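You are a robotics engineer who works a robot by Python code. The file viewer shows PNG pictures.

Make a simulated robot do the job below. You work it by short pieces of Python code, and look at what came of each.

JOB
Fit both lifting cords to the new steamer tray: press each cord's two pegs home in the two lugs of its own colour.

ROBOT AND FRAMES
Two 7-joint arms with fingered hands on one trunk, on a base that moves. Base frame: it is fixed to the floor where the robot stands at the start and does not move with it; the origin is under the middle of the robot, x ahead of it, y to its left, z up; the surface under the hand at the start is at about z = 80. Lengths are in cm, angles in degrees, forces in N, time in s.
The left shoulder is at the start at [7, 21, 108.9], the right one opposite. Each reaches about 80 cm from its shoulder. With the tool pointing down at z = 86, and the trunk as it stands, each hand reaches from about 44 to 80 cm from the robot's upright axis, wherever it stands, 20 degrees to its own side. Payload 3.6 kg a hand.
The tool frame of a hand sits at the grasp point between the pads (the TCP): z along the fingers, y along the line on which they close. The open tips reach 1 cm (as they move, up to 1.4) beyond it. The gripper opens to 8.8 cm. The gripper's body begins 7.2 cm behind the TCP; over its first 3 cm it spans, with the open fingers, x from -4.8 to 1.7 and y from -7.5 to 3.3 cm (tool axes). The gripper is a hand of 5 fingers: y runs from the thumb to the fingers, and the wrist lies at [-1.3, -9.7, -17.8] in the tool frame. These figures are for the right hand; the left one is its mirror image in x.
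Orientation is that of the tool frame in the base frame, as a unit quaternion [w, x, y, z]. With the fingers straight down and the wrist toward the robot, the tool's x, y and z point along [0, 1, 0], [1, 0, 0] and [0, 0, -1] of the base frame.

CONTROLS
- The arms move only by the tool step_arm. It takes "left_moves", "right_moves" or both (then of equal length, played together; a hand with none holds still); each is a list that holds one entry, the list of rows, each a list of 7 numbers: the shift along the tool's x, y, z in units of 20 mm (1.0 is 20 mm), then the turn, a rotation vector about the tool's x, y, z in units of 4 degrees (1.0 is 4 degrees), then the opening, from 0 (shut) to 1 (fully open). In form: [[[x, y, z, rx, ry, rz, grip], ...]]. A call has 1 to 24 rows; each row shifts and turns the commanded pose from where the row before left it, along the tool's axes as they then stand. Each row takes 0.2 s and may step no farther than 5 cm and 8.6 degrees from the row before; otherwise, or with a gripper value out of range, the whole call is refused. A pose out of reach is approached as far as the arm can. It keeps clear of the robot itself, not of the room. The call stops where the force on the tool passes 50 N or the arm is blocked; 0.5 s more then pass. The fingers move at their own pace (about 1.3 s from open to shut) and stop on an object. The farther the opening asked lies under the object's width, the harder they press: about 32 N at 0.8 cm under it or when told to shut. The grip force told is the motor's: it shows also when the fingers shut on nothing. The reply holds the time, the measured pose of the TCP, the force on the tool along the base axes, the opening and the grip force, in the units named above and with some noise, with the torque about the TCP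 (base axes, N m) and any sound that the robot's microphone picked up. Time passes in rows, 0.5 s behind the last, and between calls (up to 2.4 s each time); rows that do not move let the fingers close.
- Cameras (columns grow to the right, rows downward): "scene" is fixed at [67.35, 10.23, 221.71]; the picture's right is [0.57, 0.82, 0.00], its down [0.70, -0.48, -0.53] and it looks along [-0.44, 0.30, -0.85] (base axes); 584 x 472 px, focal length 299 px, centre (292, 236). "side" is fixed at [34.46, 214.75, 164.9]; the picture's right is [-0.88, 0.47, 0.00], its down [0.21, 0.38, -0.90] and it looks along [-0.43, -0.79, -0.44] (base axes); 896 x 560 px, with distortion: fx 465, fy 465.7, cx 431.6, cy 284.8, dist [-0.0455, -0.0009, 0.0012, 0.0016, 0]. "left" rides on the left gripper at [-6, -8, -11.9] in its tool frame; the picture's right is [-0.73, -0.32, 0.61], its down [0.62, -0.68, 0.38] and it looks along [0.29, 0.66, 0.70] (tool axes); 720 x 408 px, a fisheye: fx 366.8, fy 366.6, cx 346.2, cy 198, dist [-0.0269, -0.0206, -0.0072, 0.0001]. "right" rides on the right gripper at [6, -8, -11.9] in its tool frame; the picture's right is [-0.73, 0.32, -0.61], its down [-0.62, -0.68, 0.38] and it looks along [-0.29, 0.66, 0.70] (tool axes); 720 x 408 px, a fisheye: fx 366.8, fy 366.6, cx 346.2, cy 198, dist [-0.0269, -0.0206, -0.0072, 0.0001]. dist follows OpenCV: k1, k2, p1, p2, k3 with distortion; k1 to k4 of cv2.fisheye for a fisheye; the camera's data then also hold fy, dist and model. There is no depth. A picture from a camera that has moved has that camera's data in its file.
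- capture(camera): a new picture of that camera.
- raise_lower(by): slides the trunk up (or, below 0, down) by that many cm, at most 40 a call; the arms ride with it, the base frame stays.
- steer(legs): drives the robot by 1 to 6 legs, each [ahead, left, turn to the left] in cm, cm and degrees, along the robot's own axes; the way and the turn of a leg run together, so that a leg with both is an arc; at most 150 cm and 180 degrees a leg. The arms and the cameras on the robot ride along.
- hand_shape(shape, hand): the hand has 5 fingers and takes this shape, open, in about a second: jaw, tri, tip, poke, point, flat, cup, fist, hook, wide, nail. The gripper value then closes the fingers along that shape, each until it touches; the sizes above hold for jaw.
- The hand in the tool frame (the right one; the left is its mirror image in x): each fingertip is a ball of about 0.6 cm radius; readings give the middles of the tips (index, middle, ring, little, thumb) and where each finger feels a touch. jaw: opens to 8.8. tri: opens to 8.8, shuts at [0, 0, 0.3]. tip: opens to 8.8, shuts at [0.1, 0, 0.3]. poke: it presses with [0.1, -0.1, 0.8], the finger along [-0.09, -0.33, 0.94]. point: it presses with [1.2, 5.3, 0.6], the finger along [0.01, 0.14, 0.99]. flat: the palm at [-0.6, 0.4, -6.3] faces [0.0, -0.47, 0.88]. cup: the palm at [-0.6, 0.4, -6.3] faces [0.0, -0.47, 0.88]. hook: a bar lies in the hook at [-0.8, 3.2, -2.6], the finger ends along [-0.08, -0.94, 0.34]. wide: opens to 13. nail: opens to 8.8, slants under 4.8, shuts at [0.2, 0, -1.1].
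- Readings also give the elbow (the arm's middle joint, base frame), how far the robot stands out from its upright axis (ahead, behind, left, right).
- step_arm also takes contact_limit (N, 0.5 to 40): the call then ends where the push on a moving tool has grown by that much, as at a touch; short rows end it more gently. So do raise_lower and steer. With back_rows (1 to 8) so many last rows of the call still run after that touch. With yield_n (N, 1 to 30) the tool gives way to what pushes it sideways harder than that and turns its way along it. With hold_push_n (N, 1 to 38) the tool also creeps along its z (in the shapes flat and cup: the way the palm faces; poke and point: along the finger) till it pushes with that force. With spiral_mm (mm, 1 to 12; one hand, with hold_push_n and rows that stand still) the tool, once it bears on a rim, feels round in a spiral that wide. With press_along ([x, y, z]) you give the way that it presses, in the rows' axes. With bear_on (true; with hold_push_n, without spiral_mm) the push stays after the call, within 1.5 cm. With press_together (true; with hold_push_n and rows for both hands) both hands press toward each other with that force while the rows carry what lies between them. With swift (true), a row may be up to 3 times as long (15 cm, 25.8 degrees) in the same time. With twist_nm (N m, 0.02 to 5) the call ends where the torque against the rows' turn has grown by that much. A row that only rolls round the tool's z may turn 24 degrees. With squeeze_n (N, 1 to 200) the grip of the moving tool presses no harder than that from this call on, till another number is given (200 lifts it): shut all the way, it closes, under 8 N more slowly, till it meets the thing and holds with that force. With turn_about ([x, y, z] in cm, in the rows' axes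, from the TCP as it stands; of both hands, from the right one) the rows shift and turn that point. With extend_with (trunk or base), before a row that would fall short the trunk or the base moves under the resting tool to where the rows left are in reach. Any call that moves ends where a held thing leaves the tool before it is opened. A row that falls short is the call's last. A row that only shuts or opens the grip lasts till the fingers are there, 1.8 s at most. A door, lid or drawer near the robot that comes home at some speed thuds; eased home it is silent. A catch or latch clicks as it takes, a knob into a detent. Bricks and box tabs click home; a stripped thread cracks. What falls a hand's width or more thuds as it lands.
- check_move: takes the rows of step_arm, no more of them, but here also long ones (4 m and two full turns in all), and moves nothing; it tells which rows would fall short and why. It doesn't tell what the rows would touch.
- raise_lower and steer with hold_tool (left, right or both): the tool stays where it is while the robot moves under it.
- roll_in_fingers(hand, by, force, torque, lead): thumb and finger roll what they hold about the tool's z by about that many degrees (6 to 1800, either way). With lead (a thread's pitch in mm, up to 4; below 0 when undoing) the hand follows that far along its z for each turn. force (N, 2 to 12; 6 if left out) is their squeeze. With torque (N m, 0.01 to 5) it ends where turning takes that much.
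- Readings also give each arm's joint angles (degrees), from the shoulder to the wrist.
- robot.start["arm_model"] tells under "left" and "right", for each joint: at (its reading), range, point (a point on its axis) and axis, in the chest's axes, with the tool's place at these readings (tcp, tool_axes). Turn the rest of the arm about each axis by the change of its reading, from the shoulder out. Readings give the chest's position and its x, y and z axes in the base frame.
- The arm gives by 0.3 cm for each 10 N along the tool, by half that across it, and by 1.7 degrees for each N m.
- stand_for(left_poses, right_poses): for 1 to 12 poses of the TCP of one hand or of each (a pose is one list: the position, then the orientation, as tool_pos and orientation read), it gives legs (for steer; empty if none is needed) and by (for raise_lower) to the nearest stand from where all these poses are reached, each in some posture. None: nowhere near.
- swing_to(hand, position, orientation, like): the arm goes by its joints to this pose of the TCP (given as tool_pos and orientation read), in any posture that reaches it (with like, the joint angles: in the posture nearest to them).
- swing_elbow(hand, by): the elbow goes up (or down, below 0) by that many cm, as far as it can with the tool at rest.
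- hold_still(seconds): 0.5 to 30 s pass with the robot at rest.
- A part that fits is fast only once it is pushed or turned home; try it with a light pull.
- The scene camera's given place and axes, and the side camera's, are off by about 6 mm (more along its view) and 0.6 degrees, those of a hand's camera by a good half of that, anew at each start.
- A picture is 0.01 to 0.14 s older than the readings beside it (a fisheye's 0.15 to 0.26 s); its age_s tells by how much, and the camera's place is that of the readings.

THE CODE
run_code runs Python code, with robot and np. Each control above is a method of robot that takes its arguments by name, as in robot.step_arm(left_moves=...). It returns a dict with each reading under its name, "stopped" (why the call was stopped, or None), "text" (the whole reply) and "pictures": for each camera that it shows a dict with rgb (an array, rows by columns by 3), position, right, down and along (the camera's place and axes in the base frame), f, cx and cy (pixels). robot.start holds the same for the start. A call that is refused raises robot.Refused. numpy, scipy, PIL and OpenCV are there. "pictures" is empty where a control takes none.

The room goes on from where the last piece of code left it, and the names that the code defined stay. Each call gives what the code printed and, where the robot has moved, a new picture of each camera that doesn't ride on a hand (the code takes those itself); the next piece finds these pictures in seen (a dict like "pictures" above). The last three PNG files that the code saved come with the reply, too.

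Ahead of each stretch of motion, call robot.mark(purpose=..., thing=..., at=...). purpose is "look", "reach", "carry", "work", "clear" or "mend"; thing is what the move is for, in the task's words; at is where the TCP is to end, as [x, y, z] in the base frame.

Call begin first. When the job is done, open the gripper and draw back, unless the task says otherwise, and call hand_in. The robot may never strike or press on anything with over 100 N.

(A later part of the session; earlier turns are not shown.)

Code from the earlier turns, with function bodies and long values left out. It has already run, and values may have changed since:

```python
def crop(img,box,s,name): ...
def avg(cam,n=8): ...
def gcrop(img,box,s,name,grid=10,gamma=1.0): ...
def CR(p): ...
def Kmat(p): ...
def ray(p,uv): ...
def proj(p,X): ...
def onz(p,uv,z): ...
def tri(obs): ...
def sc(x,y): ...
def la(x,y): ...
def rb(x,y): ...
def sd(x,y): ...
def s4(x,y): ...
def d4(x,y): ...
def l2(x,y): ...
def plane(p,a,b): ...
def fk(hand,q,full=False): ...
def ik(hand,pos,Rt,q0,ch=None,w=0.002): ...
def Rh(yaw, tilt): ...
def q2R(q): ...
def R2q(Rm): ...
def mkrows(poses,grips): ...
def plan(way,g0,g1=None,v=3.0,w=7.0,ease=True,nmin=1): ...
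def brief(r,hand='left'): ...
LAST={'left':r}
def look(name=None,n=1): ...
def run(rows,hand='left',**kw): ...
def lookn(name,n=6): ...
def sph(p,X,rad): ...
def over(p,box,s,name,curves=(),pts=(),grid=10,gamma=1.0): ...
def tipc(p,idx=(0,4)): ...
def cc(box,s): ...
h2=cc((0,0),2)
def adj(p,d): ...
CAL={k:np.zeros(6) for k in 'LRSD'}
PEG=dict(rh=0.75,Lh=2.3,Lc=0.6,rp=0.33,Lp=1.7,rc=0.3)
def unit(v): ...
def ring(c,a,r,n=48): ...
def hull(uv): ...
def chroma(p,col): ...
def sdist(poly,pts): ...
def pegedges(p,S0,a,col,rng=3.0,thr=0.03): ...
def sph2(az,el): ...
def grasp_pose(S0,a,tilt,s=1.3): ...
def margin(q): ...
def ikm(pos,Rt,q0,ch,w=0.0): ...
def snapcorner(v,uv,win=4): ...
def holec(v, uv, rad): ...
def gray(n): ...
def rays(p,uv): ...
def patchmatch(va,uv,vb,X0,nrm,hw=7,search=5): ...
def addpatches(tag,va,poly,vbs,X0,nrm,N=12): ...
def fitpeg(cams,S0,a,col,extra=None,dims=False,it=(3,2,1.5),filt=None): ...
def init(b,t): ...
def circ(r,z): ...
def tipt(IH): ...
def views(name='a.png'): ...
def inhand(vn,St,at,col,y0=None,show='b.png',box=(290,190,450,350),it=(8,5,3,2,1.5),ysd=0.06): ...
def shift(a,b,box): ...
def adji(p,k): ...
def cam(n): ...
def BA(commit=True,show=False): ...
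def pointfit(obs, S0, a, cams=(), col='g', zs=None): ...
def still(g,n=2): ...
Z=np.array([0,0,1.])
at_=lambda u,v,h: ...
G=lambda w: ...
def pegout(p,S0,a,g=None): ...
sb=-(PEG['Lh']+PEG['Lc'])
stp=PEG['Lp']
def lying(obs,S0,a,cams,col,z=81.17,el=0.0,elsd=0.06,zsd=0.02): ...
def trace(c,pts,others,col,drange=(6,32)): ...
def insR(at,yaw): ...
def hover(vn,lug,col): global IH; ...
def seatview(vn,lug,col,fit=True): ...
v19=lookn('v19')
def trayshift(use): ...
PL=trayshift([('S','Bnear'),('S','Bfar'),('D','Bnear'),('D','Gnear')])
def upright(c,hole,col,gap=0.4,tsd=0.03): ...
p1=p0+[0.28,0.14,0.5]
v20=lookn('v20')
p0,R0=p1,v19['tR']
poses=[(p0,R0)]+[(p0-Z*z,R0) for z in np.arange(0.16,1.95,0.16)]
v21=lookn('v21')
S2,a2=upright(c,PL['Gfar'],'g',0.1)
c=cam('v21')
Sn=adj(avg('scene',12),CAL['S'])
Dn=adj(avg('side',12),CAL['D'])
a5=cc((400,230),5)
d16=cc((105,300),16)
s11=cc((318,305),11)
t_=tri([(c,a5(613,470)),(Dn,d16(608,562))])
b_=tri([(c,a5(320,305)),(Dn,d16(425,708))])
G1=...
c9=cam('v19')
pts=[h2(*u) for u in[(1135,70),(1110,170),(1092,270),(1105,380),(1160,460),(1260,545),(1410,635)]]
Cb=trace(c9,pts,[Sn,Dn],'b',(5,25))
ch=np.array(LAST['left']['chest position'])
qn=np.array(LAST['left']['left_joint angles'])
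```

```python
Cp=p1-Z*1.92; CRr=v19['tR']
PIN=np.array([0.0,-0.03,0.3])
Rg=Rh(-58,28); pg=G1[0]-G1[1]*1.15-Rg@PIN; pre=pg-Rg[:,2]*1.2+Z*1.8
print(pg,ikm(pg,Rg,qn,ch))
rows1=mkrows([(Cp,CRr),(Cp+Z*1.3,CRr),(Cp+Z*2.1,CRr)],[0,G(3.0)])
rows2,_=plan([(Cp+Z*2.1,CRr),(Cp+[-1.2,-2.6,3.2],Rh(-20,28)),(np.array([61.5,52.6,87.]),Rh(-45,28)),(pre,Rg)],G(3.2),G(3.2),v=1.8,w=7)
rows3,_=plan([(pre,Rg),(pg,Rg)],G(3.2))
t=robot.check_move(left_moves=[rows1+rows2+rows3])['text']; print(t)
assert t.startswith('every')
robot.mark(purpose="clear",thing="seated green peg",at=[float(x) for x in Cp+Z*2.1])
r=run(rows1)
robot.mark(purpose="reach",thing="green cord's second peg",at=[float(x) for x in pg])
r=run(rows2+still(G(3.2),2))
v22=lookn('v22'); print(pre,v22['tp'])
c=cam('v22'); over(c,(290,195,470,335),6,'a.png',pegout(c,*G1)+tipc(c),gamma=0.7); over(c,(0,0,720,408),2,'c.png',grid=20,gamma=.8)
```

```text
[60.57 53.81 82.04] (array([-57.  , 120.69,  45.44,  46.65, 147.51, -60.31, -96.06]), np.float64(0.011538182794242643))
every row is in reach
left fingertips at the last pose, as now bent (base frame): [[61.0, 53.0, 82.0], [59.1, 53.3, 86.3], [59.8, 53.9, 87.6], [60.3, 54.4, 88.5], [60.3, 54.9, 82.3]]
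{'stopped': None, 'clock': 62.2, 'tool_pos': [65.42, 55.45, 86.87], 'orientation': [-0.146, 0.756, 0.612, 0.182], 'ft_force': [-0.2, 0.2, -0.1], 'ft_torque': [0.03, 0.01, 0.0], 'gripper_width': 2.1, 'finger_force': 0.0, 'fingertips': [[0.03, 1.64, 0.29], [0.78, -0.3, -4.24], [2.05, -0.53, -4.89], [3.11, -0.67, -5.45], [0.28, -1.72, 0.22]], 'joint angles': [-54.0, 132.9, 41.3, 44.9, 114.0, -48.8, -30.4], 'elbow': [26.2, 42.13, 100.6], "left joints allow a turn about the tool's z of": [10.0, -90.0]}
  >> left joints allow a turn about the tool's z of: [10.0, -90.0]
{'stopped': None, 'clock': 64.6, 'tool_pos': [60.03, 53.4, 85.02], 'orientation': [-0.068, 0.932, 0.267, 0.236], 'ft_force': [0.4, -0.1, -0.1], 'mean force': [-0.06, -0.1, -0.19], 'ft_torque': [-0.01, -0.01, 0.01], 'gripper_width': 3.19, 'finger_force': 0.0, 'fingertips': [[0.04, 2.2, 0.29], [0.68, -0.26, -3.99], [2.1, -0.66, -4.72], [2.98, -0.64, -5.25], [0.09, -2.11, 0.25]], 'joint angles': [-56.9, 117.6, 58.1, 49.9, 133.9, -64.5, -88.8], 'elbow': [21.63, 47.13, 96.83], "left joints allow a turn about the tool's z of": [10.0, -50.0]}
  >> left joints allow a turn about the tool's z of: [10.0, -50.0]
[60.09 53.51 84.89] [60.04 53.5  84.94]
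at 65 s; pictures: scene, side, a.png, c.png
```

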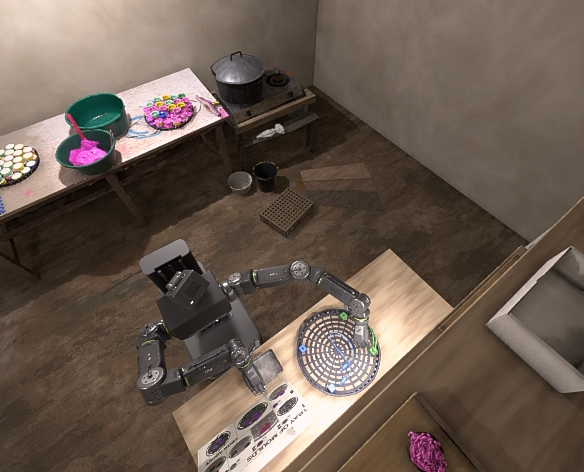

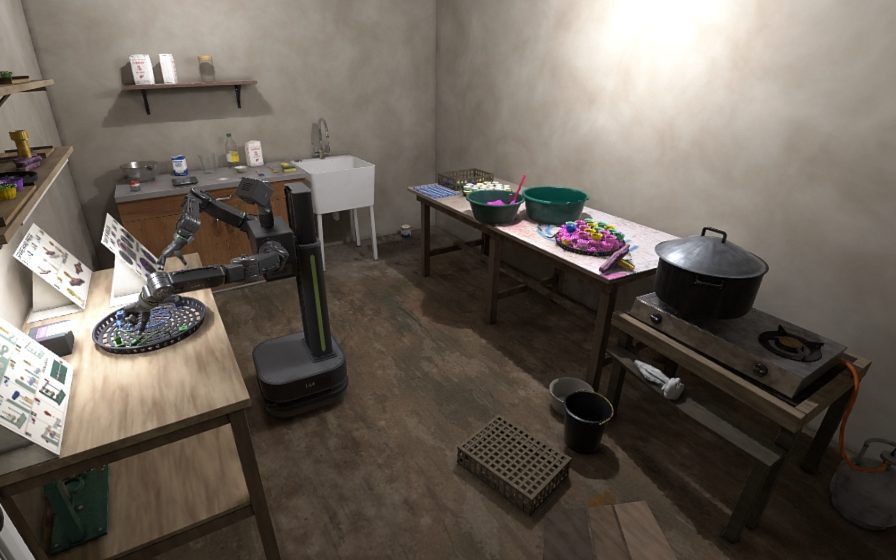

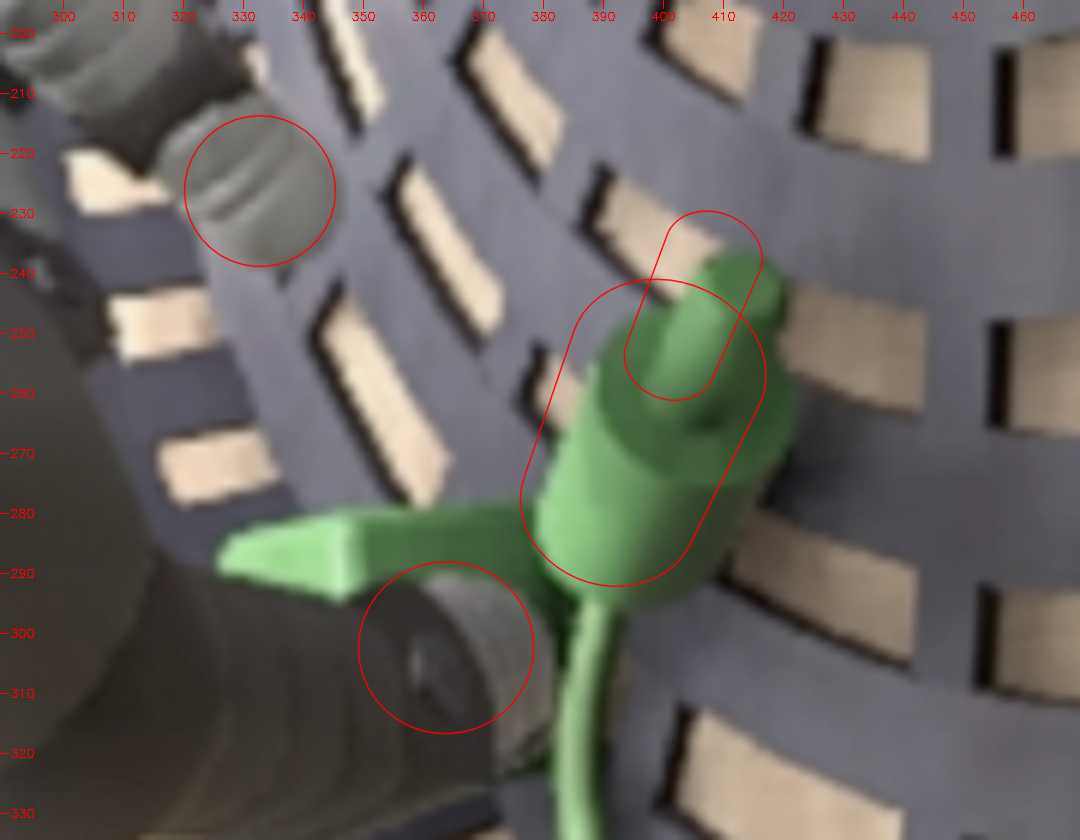

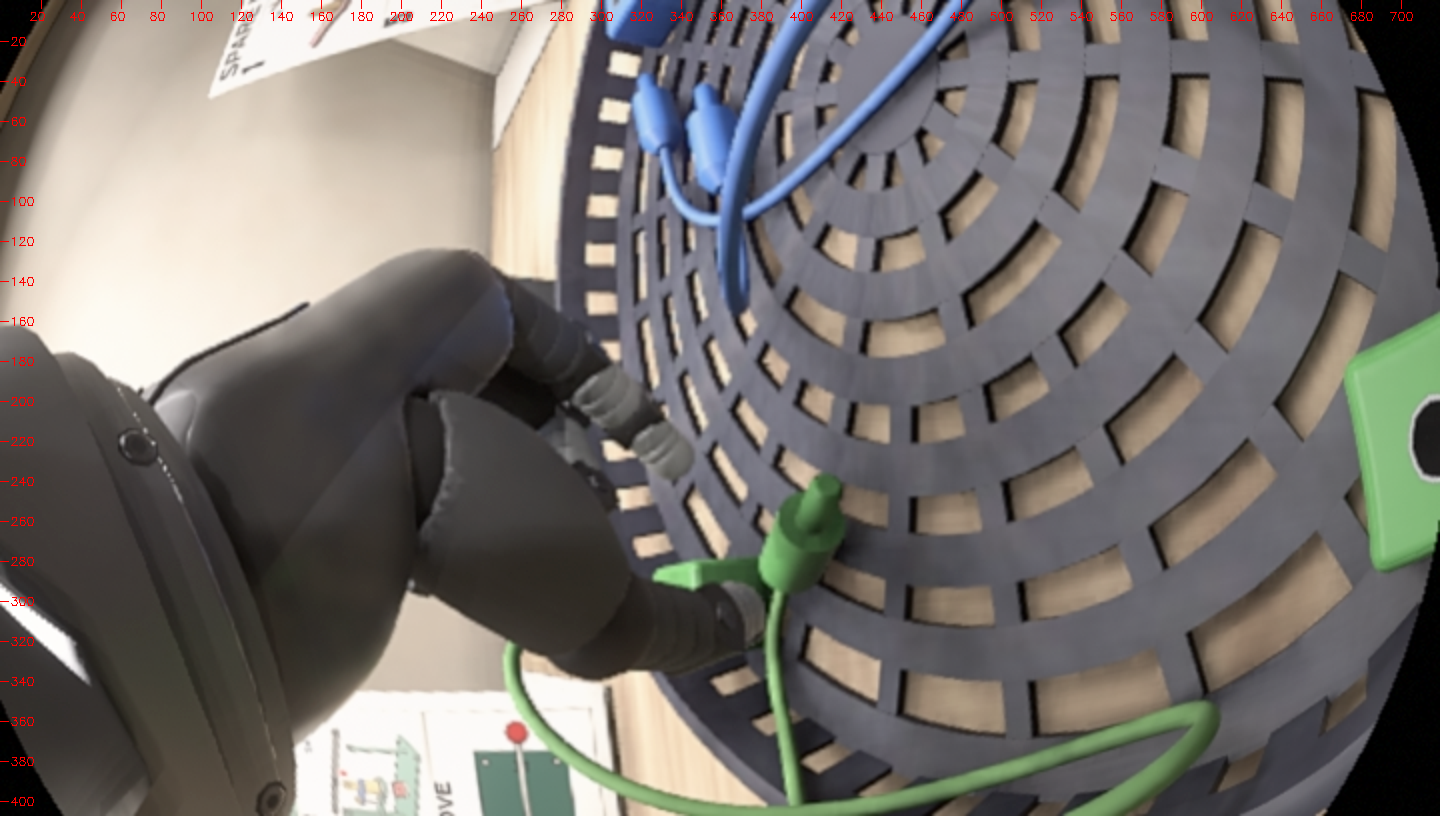

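```python
PL=trayshift([('S','Bnear'),('S','Bfar'),('D','Bnear'),('D','Gnear')])
Dn=adj(avg('side',12),CAL['D']); f6=cc((290,195),6)
print(tri([(cam('v21'),a5(613,470)),(c,f6(745,280))]), tri([(cam('v21'),a5(503,408)),(c,f6(700,388))]))
G1=fitpeg([cam('v21'),c],*G1,'g',it=(9,6,3,2))[:2]
print('yaw',np.degrees(np.arctan2(G1[1][0],-G1[1][1])),'el',np.degrees(np.arcsin(G1[1][2])),'head',G1[0]-G1[1]*1.15,'back',G1[0]+G1[1]*sb,'lowest',(G1[0]-G1[1]*2.45)[2]-0.8*np.sqrt(1-G1[1][2]**2))
over(c,(290,195,470,335),6,'a.png',pegout(c,*G1)+tipc(c),gamma=0.7); over(cam('v21'),(400,230,560,408),4,'b.png',pegout(cam('v21'),*G1),gamma=.8)
over(Dn,(105,320,165,355),20,'c.png',pegout(Dn,*G1)+pegout(Dn,PL['Gfar'],-Z),gamma=.7)
```

```text
S Bnear [1.16 0.13]; S Bfar [1.34 0.26]; D Bnear [-1.93  0.48]; D Gnear [-0.91  0.69]; 
tray [0.36 0.38 0.22] res [-0.    0.2   0.05 -0.    0.83  0.11 -0.03 -0.02]
(array([58.57, 52.98, 82.19]), [array([ 0., -0.]), array([-0.,  0.])]) (array([59.87, 53.64, 81.72]), [array([-0.1,  0. ]), array([ 0.1, -0.1])])
fit S [59.86 53.68 81.8 ] a [-0.87 -0.4   0.29] med res 0.51 176 
yaw -65.01074365143442 el 16.925719025453997 head [60.86 54.14 81.47] back [62.42 54.87 80.94] lowest 80.32585165279782
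at 65 s; pictures: a.png, b.png, c.png
```

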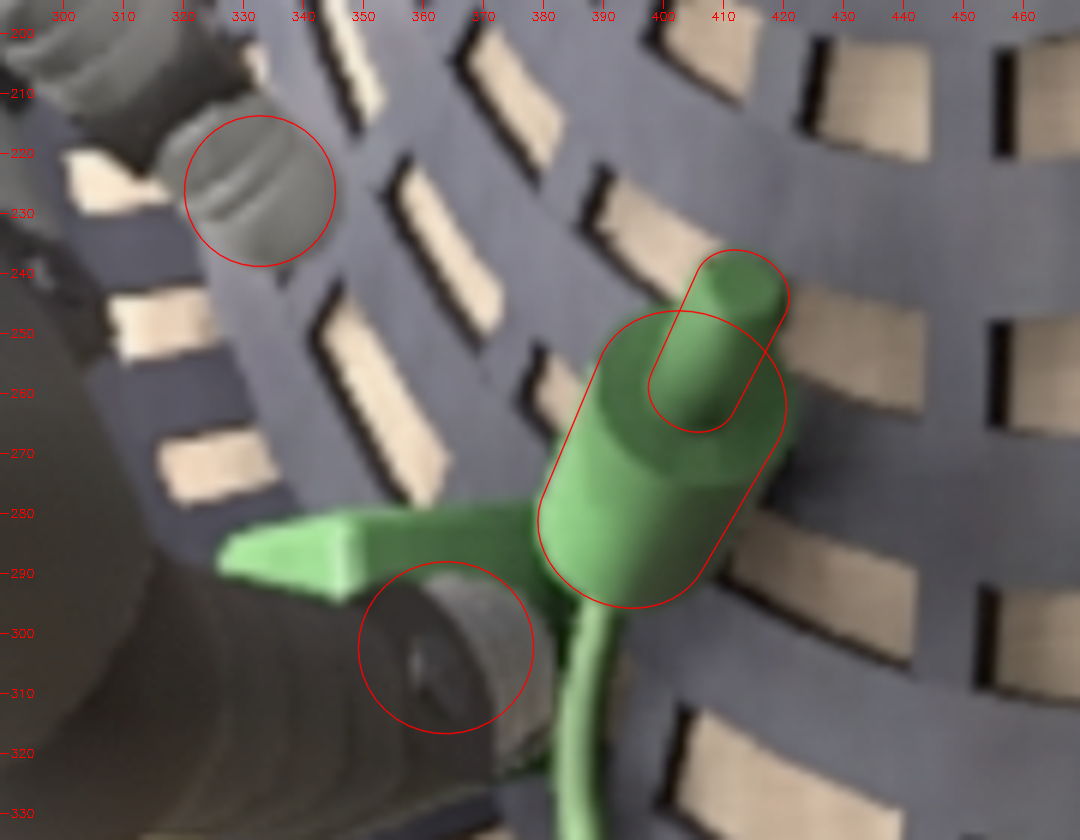

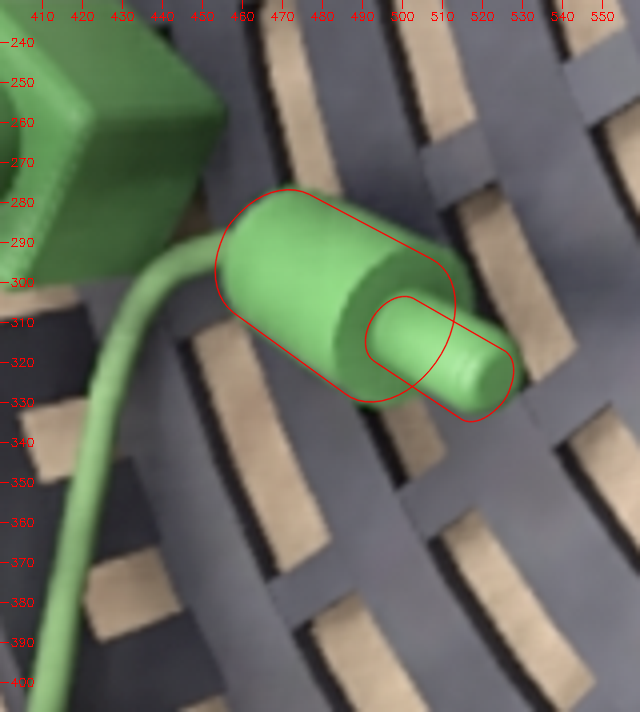

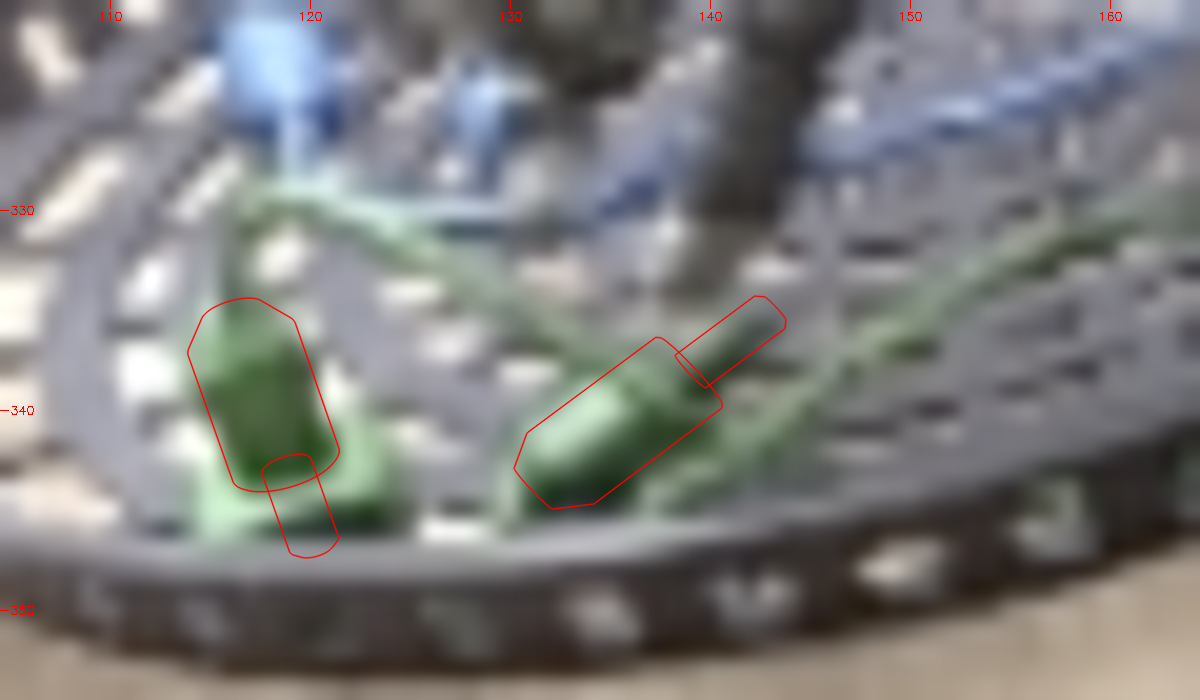

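```python
PEG['rh']=0.82
G1=(G1[0]+np.array([-.78,0,.62])*0.22,G1[1])
Rg=Rh(-62,28); pg=G1[0]-G1[1]*1.2-Rg@PIN
rows,_=plan([(v22['tp'],v22['tR']),(pg+Z*1.5-Rg[:,2]*0.2,Rg),(pg,Rg)],G(3.2),G(2.7),v=1.2,w=5)
rows+=still(G(2.0),1)+still(0,3)
t=robot.check_move(left_moves=[rows])['text']; print(t)
assert t.startswith('every')
r=run(rows,squeeze_n=9)
v23=lookn('v23'); print(pg,v23['tp'])
c=cam('v23'); IH=inhand('v23',c['tR'].T@(G1[0]-c['tp']),c['tR'].T@G1[1],'g',it=(6,4,2))
```

```text
every row is in reach
left fingertips at the last pose, as now bent (base frame): [[61.7, 52.2, 81.7], [59.3, 53.7, 85.8], [60.0, 54.4, 87.1], [60.4, 54.8, 88.0], [59.7, 56.1, 81.7]]
{'stopped': None, 'clock': 67.8, 'tool_pos': [60.5, 54.0, 81.95], 'orientation': [-0.058, 0.941, 0.235, 0.235], 'ft_force': [-0.1, -0.1, 0.0], 'mean force': [-0.4, -0.13, -0.1], 'ft_torque': [0.03, 0.01, 0.0], 'gripper_width': 1.21, 'finger_force': 9.1, 'fingertips': [[0.01, 1.22, 0.35], [0.71, -0.23, -4.59], [1.99, -0.57, -5.04], [3.04, -0.69, -5.64], [0.02, -1.23, 0.19]], 'touch': [[-0.05, 0.98, 0.29], None, None, None, [0.01, -0.82, 0.21]], 'joint angles': [-63.9, 119.1, 60.5, 43.9, 139.3, -66.3, -97.7], 'elbow': [22.88, 46.52, 95.27], "left joints allow a turn about the tool's z of": [10.0, -40.0]}
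  >> left joints allow a turn about the tool's z of: [10.0, -40.0]
[60.62 54.07 81.86] [60.6  54.07 81.91]
fit S [59.88 53.75 81.93] a [-0.86 -0.4   0.32] med res 0.46 84 
in hand S [-0.69 -0.06 -0.39] a [-0.68 -0.05 -0.73] theta 136.8 pinch s -0.96 off [ 0.04  0.   -0.04] a.ax -0.098 tip [-1.79 -0.15 -1.56]
at 68 s; pictures: scene, side, b.png
```

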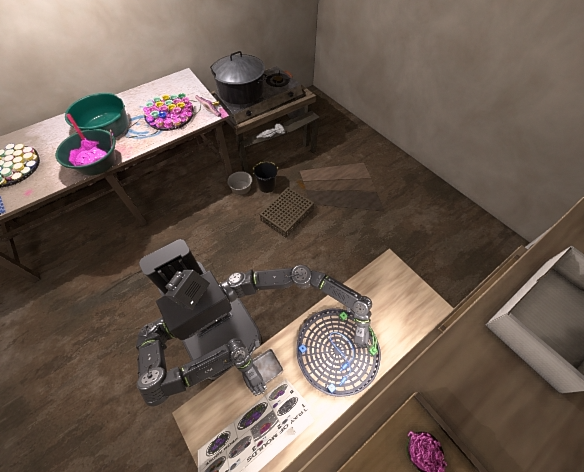

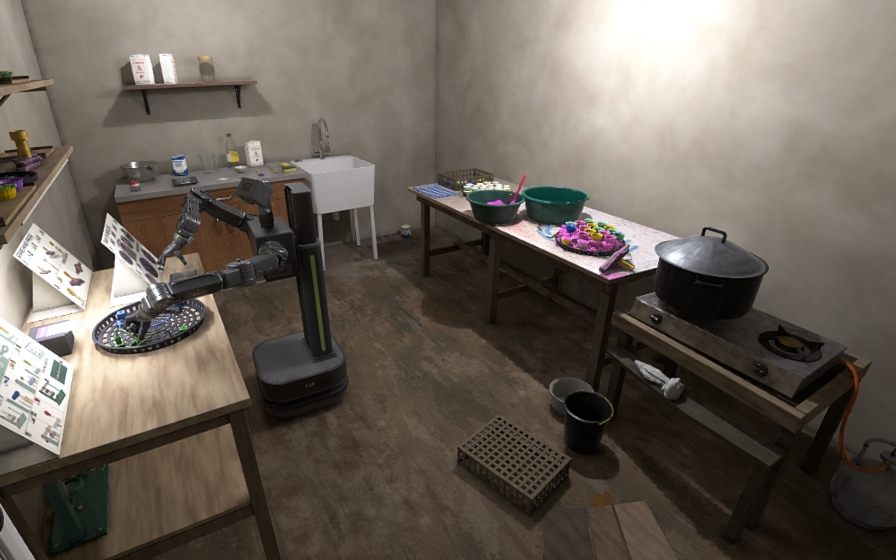

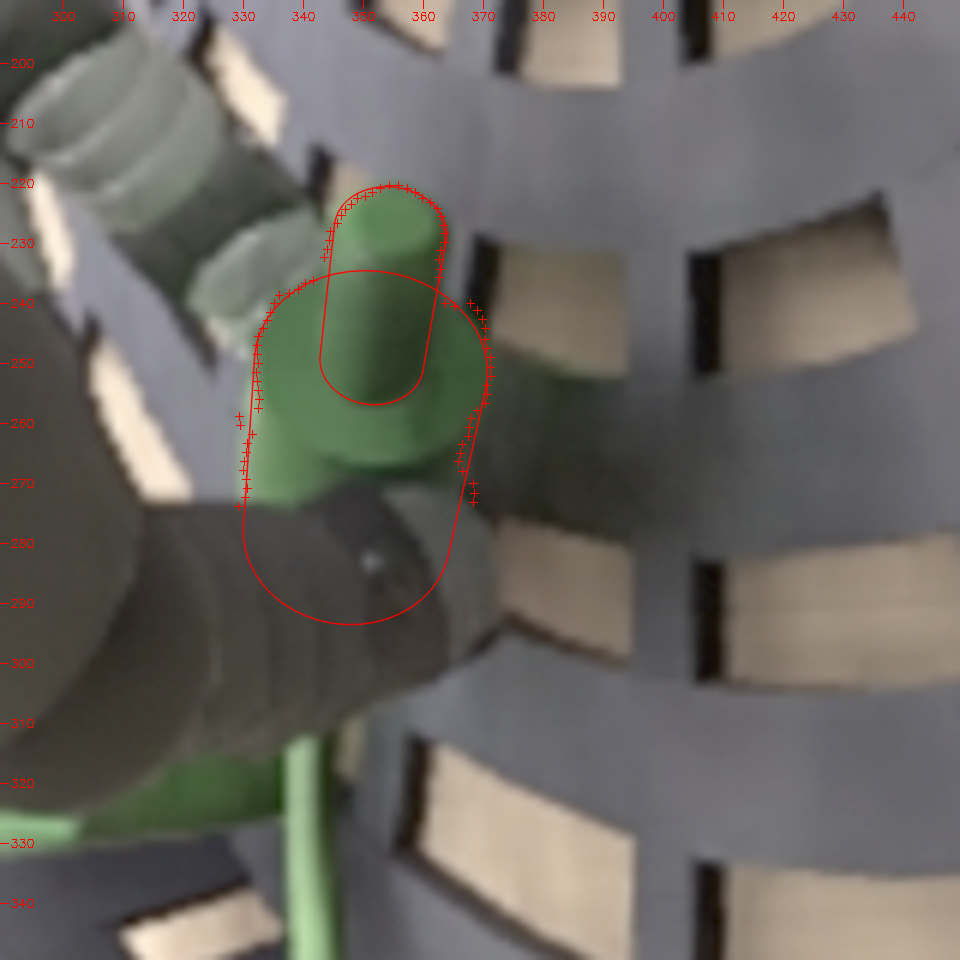

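```python
robot.mark(purpose="carry",thing="green cord's second peg: re-slant it in the fingers against the tray floor",at=[55.6,52.9,81.6])
pc=(v23['tips'][0]+v23['tips'][4])/2; PINH=np.array([0.0,0.0,0.29])
def via(way,g,v=2.0,w=6.5,pin=None,**k):
    pin=PINH if pin is None else pin
    rows,poses=plan(way,g,v=v,w=w,**k); poses=[(p-R_@pin,R_) for p,R_ in poses]
    return mkrows(poses,[g]*(len(poses)-1)),poses
q0=v23['tp']+v23['tR']@PINH
rowsA,_=via([(q0,v23['tR']),(np.array([59.3,53.3,82.4]),Rh(-45,26)),(np.array([56.3,53.3,82.4]),Rh(0,23)),(np.array([55.6,53.3,82.05]),Rh(8,22))],0,v=1.6,w=7)
rowsB,_=via([(np.array([55.6,53.3,82.05]),Rh(8,22)),(np.array([55.65,52.85,81.35]),Rh(8,19))],0,v=0.35,ease=False)
rowsC,pz=via([(np.array([55.65,52.85,81.35]),Rh(8,19)),(np.array([55.65,52.85,81.33]),Rh(8,-31))],0,w=6.5)
t=robot.check_move(left_moves=[rowsA+rowsB])['text']; print(len(rowsA),len(rowsB),len(rowsC),t)
t2=robot.check_move(left_moves=[rowsA[:0]+via([(q0,v23['tR']),(np.array([55.6,53.3,82.05]),Rh(8,22)),(np.array([55.65,52.85,81.33]),Rh(8,-31))],0,v=3,w=8,ease=False)[0]])['text']; print(t2)
assert t.startswith('every') and t2.startswith('every')
r=run(rowsA)
assert not r['stopped']
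r=run(rowsB+rowsC+still(0,2),squeeze_n=5,contact_limit=12)
v24=lookn('v24'); print(pz[-1][0],v24['tp'])
c=cam('v24'); at=np.array([-np.sin(np.radians(60)),0.0,np.cos(np.radians(60))]); IH=inhand('v24',PINH+at*1.0,at,'g'); over(c,(0,0,720,408),2,'c.png',grid=20,gamma=.8)
```

```text
13 3 10 every row is in reach
left fingertips at the last pose, as now bent (base frame): [[56.8, 53.0, 81.4], [55.5, 51.9, 86.3], [55.0, 52.9, 87.2], [54.8, 53.6, 88.0], [54.4, 52.6, 81.5]]
every row is in reach
left fingertips at the last pose, as now bent (base frame): [[56.8, 53.0, 81.4], [54.9, 55.9, 85.2], [54.4, 57.2, 85.0], [54.1, 58.3, 84.9], [54.4, 52.7, 81.5]]
{'stopped': None, 'clock': 70.9, 'tool_pos': [55.75, 53.15, 82.54], 'orientation': [-0.148, 0.644, 0.741, 0.124], 'ft_force': [0.2, -0.6, 0.3], 'ft_torque': [0.02, 0.02, 0.02], 'gripper_width': 1.27, 'finger_force': 9.1, 'fingertips': [[0.01, 1.22, 0.35], [0.66, -0.18, -4.95], [2.16, -0.56, -5.48], [3.08, -0.48, -5.91], [0.02, -1.23, 0.19]], 'touch': [[-0.03, 0.81, 0.35], None, None, None, [0.01, -0.86, 0.21]], 'joint angles': [-33.6, 116.7, 30.7, 84.7, 79.6, -57.9, 19.6], 'elbow': [17.29, 47.88, 100.53], "left joints allow a turn about the tool's z of": [60.0, -80.0]}
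  >> left joints allow a turn about the tool's z of: [60.0, -80.0]
{'stopped': None, 'clock': 74.1, 'tool_pos': [55.62, 52.98, 81.72], 'orientation': [0.199, 0.632, 0.728, -0.175], 'ft_force': [0.1, -0.4, 1.8], 'mean force': [0.19, 0.19, 1.29], 'ft_torque': [0.01, 0.01, 0.0], 'gripper_width': 1.17, 'finger_force': 5.0, 'fingertips': [[0.0, 1.09, 0.3], [0.7, -0.13, -4.81], [2.12, -0.29, -5.41], [3.15, -0.53, -5.8], [0.04, -1.08, 0.22]], 'touch': [[-0.04, 0.69, 0.21], None, None, None, [-0.02, -0.96, 0.18]], 'joint angles': [-53.2, 109.4, 49.2, 55.1, 138.8, -61.1, -10.0], 'elbow': [18.23, 49.19, 94.94], "left joints allow a turn about the tool's z of": [20.0, -80.0]}
  >> left joints allow a turn about the tool's z of: [20.0, -80.0]
[55.63 53.   81.58] [55.59 53.23 81.76]
fit S [55.66 52.17 81.98] a [ 0.05 -0.9   0.44] med res 0.51 110 
in hand S [-1.02 -0.09  0.35] a [-0.99 -0.08  0.08] theta 85.4 pinch s -1.05 off [-0.    0.01 -0.01] a.ax -0.055 tip [-2.62 -0.21  0.48]
at 75 s; pictures: scene, side, b.png, c.png
```

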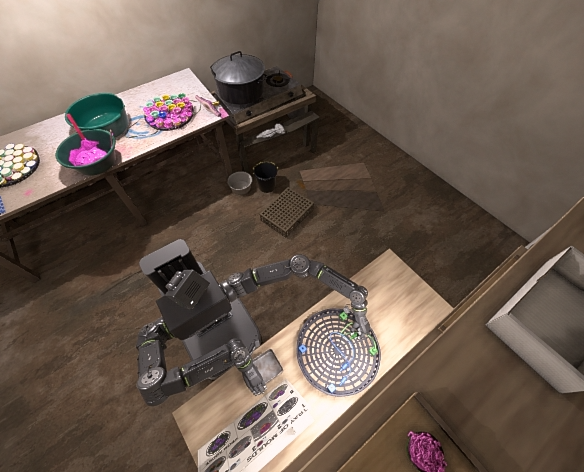

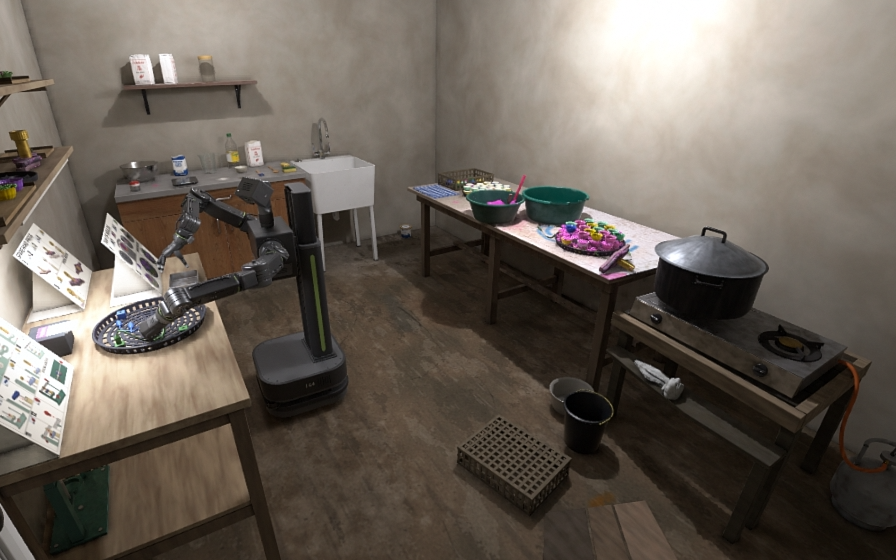

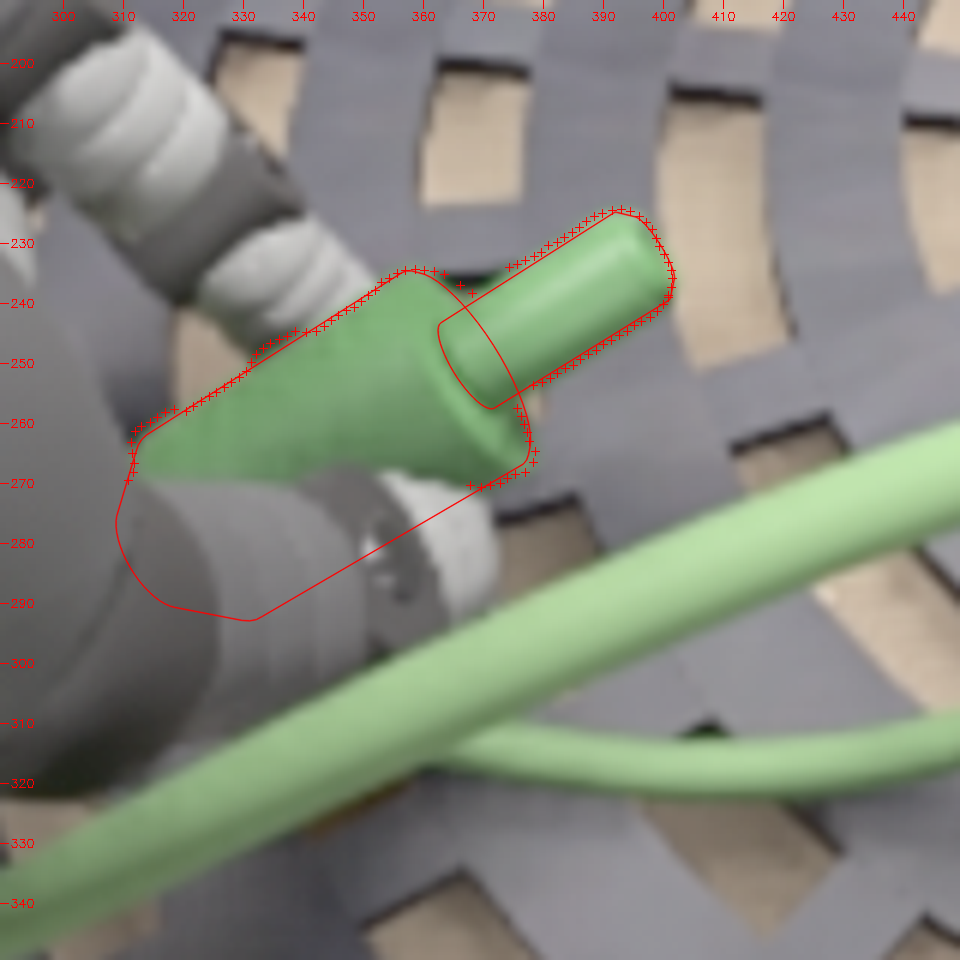

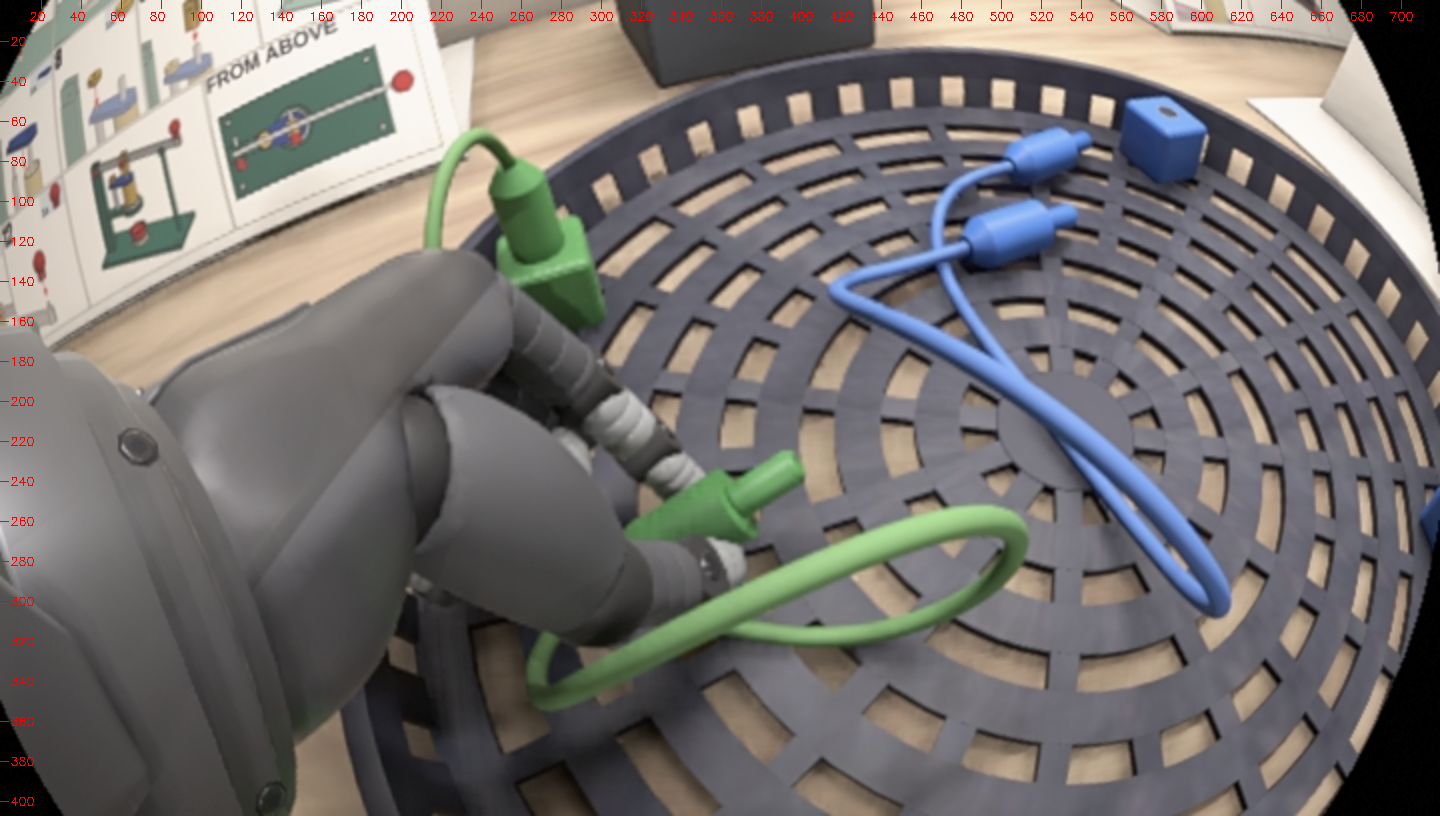

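```python
p0,R0=v24['tp'],v24['tR']; fw=np.array([0.14,-0.99,0])
poses=[(p0+(fw*0.45-Z*0.45)*t,R0) for t in(0,.25,.5,.75,1)]
r=run(mkrows(poses,[0]*4)+still(0,2),contact_limit=6)
v25=lookn('v25'); print(v25['tp'],v25['tp']-p0)
c=cam('v25'); at=np.array([-np.sin(np.radians(68)),0.0,np.cos(np.radians(68))]); IH=inhand('v25',PINH+at*1.0,at,'g')
```

```text
{'stopped': None, 'clock': 77.3, 'tool_pos': [55.65, 52.63, 81.48], 'orientation': [0.198, 0.632, 0.728, -0.175], 'ft_force': [0.4, 1.3, 3.5], 'mean force': [-0.03, 0.64, 2.98], 'ft_torque': [0.03, -0.01, -0.02], 'gripper_width': 1.17, 'finger_force': 5.5, 'fingertips': [[0.0, 1.09, 0.3], [0.7, -0.13, -4.81], [2.12, -0.29, -5.41], [3.15, -0.53, -5.8], [0.01, -0.98, 0.22]], 'touch': [[0.03, 0.71, 0.17], None, None, None, [0.12, -1.04, 0.38]], 'joint angles': [-52.9, 108.9, 48.9, 56.9, 138.2, -60.0, -9.1], 'elbow': [17.64, 49.41, 94.79], "left joints allow a turn about the tool's z of": [20.0, -80.0]}
  >> left joints allow a turn about the tool's z of: [20.0, -80.0]
[55.67 52.68 81.39] [ 0.08 -0.55 -0.37]
fit S [55.79 51.55 81.43] a [ 0.05 -0.96  0.27] med res 0.38 101 
in hand S [-1.   -0.04  0.54] a [-0.96 -0.09  0.26] theta 75.1 pinch s -1.04 off [-0.    0.   -0.01] a.ax -0.073 tip [-2.54 -0.18  0.95]
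at 78 s; pictures: scene, side, b.png
```

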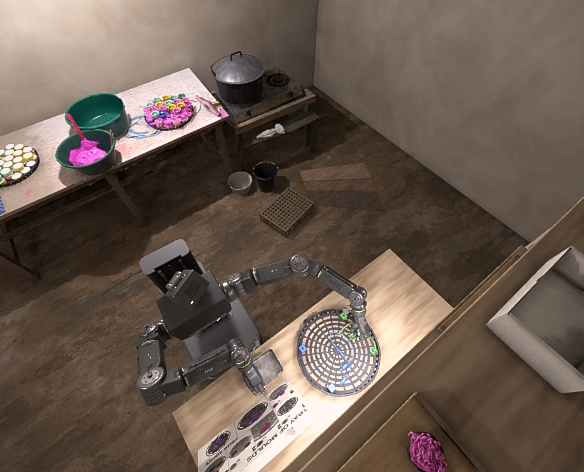

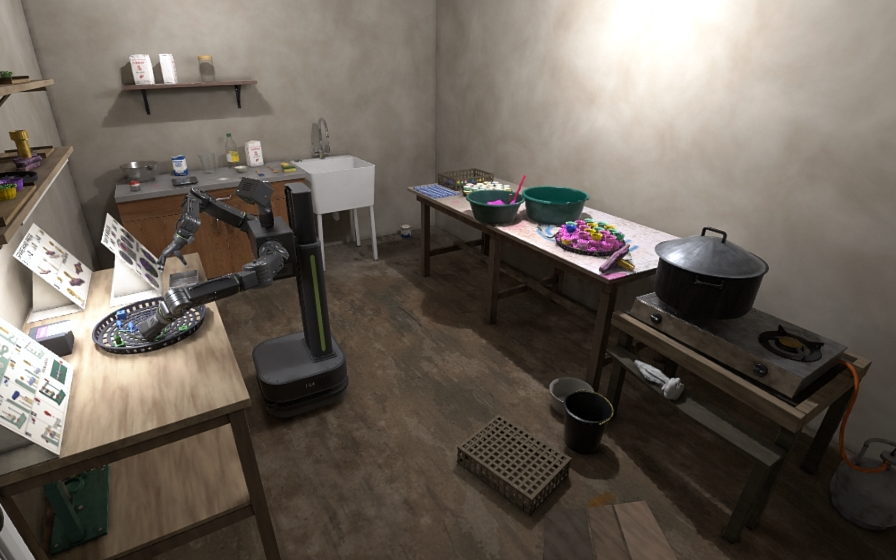

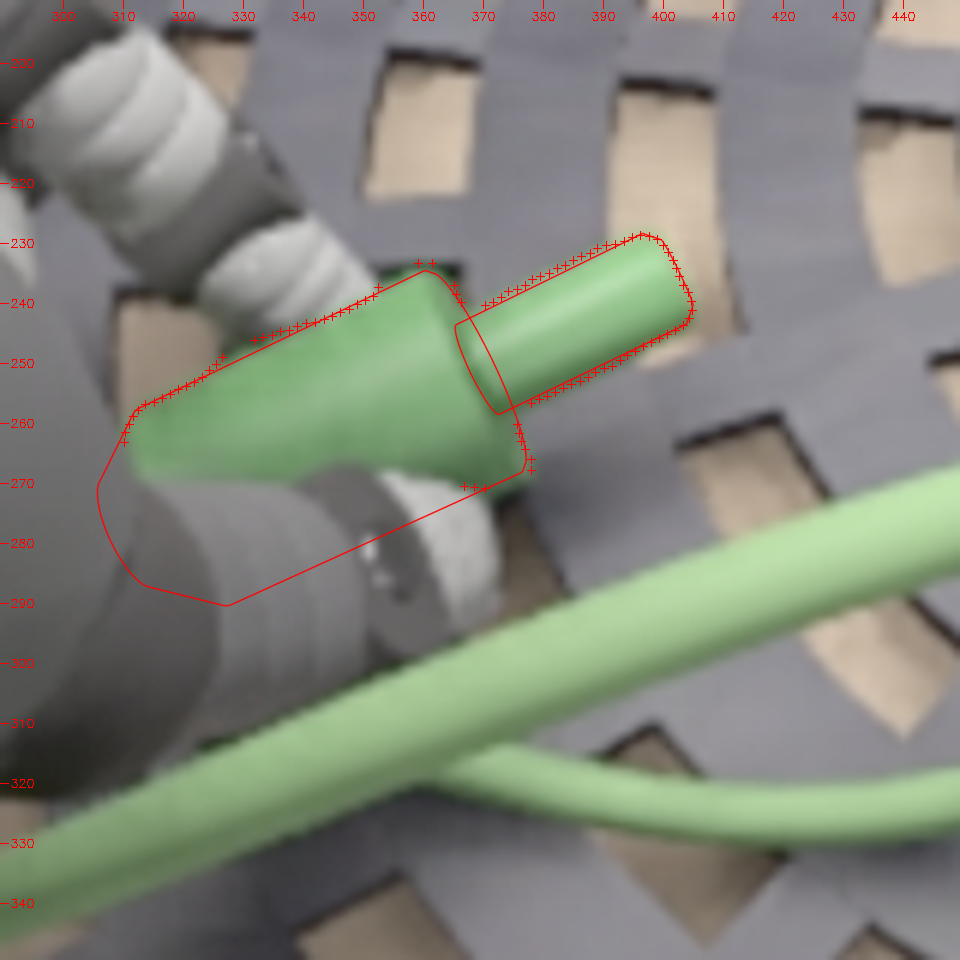

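```python
p0,R0=v25['tp'],v25['tR']
poses=[(p0+(fw*1.0+Z*0.05)*t,R0) for t in(0,.2,.47,.75,1)]
r=run(mkrows(poses,[0]*4)+still(0,2),contact_limit=6)
v26=lookn('v26'); print(v26['tp'],v26['tp']-p0)
c=cam('v26'); at=np.array([-np.sin(np.radians(66)),0.0,np.cos(np.radians(66))]); IH=inhand('v26',PINH+at*1.0,at,'g')
```

```text
{'stopped': None, 'clock': 78.8, 'tool_pos': [55.71, 51.51, 81.36], 'orientation': [0.198, 0.632, 0.728, -0.175], 'ft_force': [0.0, 0.6, 2.9], 'mean force': [-0.25, 0.83, 2.58], 'ft_torque': [0.03, 0.0, -0.01], 'gripper_width': 1.17, 'finger_force': 5.1, 'fingertips': [[0.0, 1.09, 0.3], [0.7, -0.13, -4.81], [2.12, -0.29, -5.41], [3.15, -0.53, -5.8], [0.01, -0.98, 0.22]], 'touch': [[-0.17, 0.73, 0.19], None, None, None, [0.22, -1.01, 0.37]], 'joint angles': [-51.6, 108.3, 48.3, 60.1, 136.5, -58.5, -6.7], 'elbow': [17.36, 49.51, 95.15], "left joints allow a turn about the tool's z of": [20.0, -80.0]}
  >> left joints allow a turn about the tool's z of: [20.0, -80.0]
[55.83 51.58 81.46] [ 0.16 -1.1   0.07]
fit S [56.07 50.45 81.47] a [ 0.15 -0.98  0.11] med res 0.48 115 
in hand S [-1.    0.08  0.58] a [-0.91  0.01  0.41] theta 65.7 pinch s -1.05 off [ 0.05 -0.01  0.11] a.ax 0.033 tip [-2.46  0.1   1.25]
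at 79 s; pictures: scene, side, b.png
```

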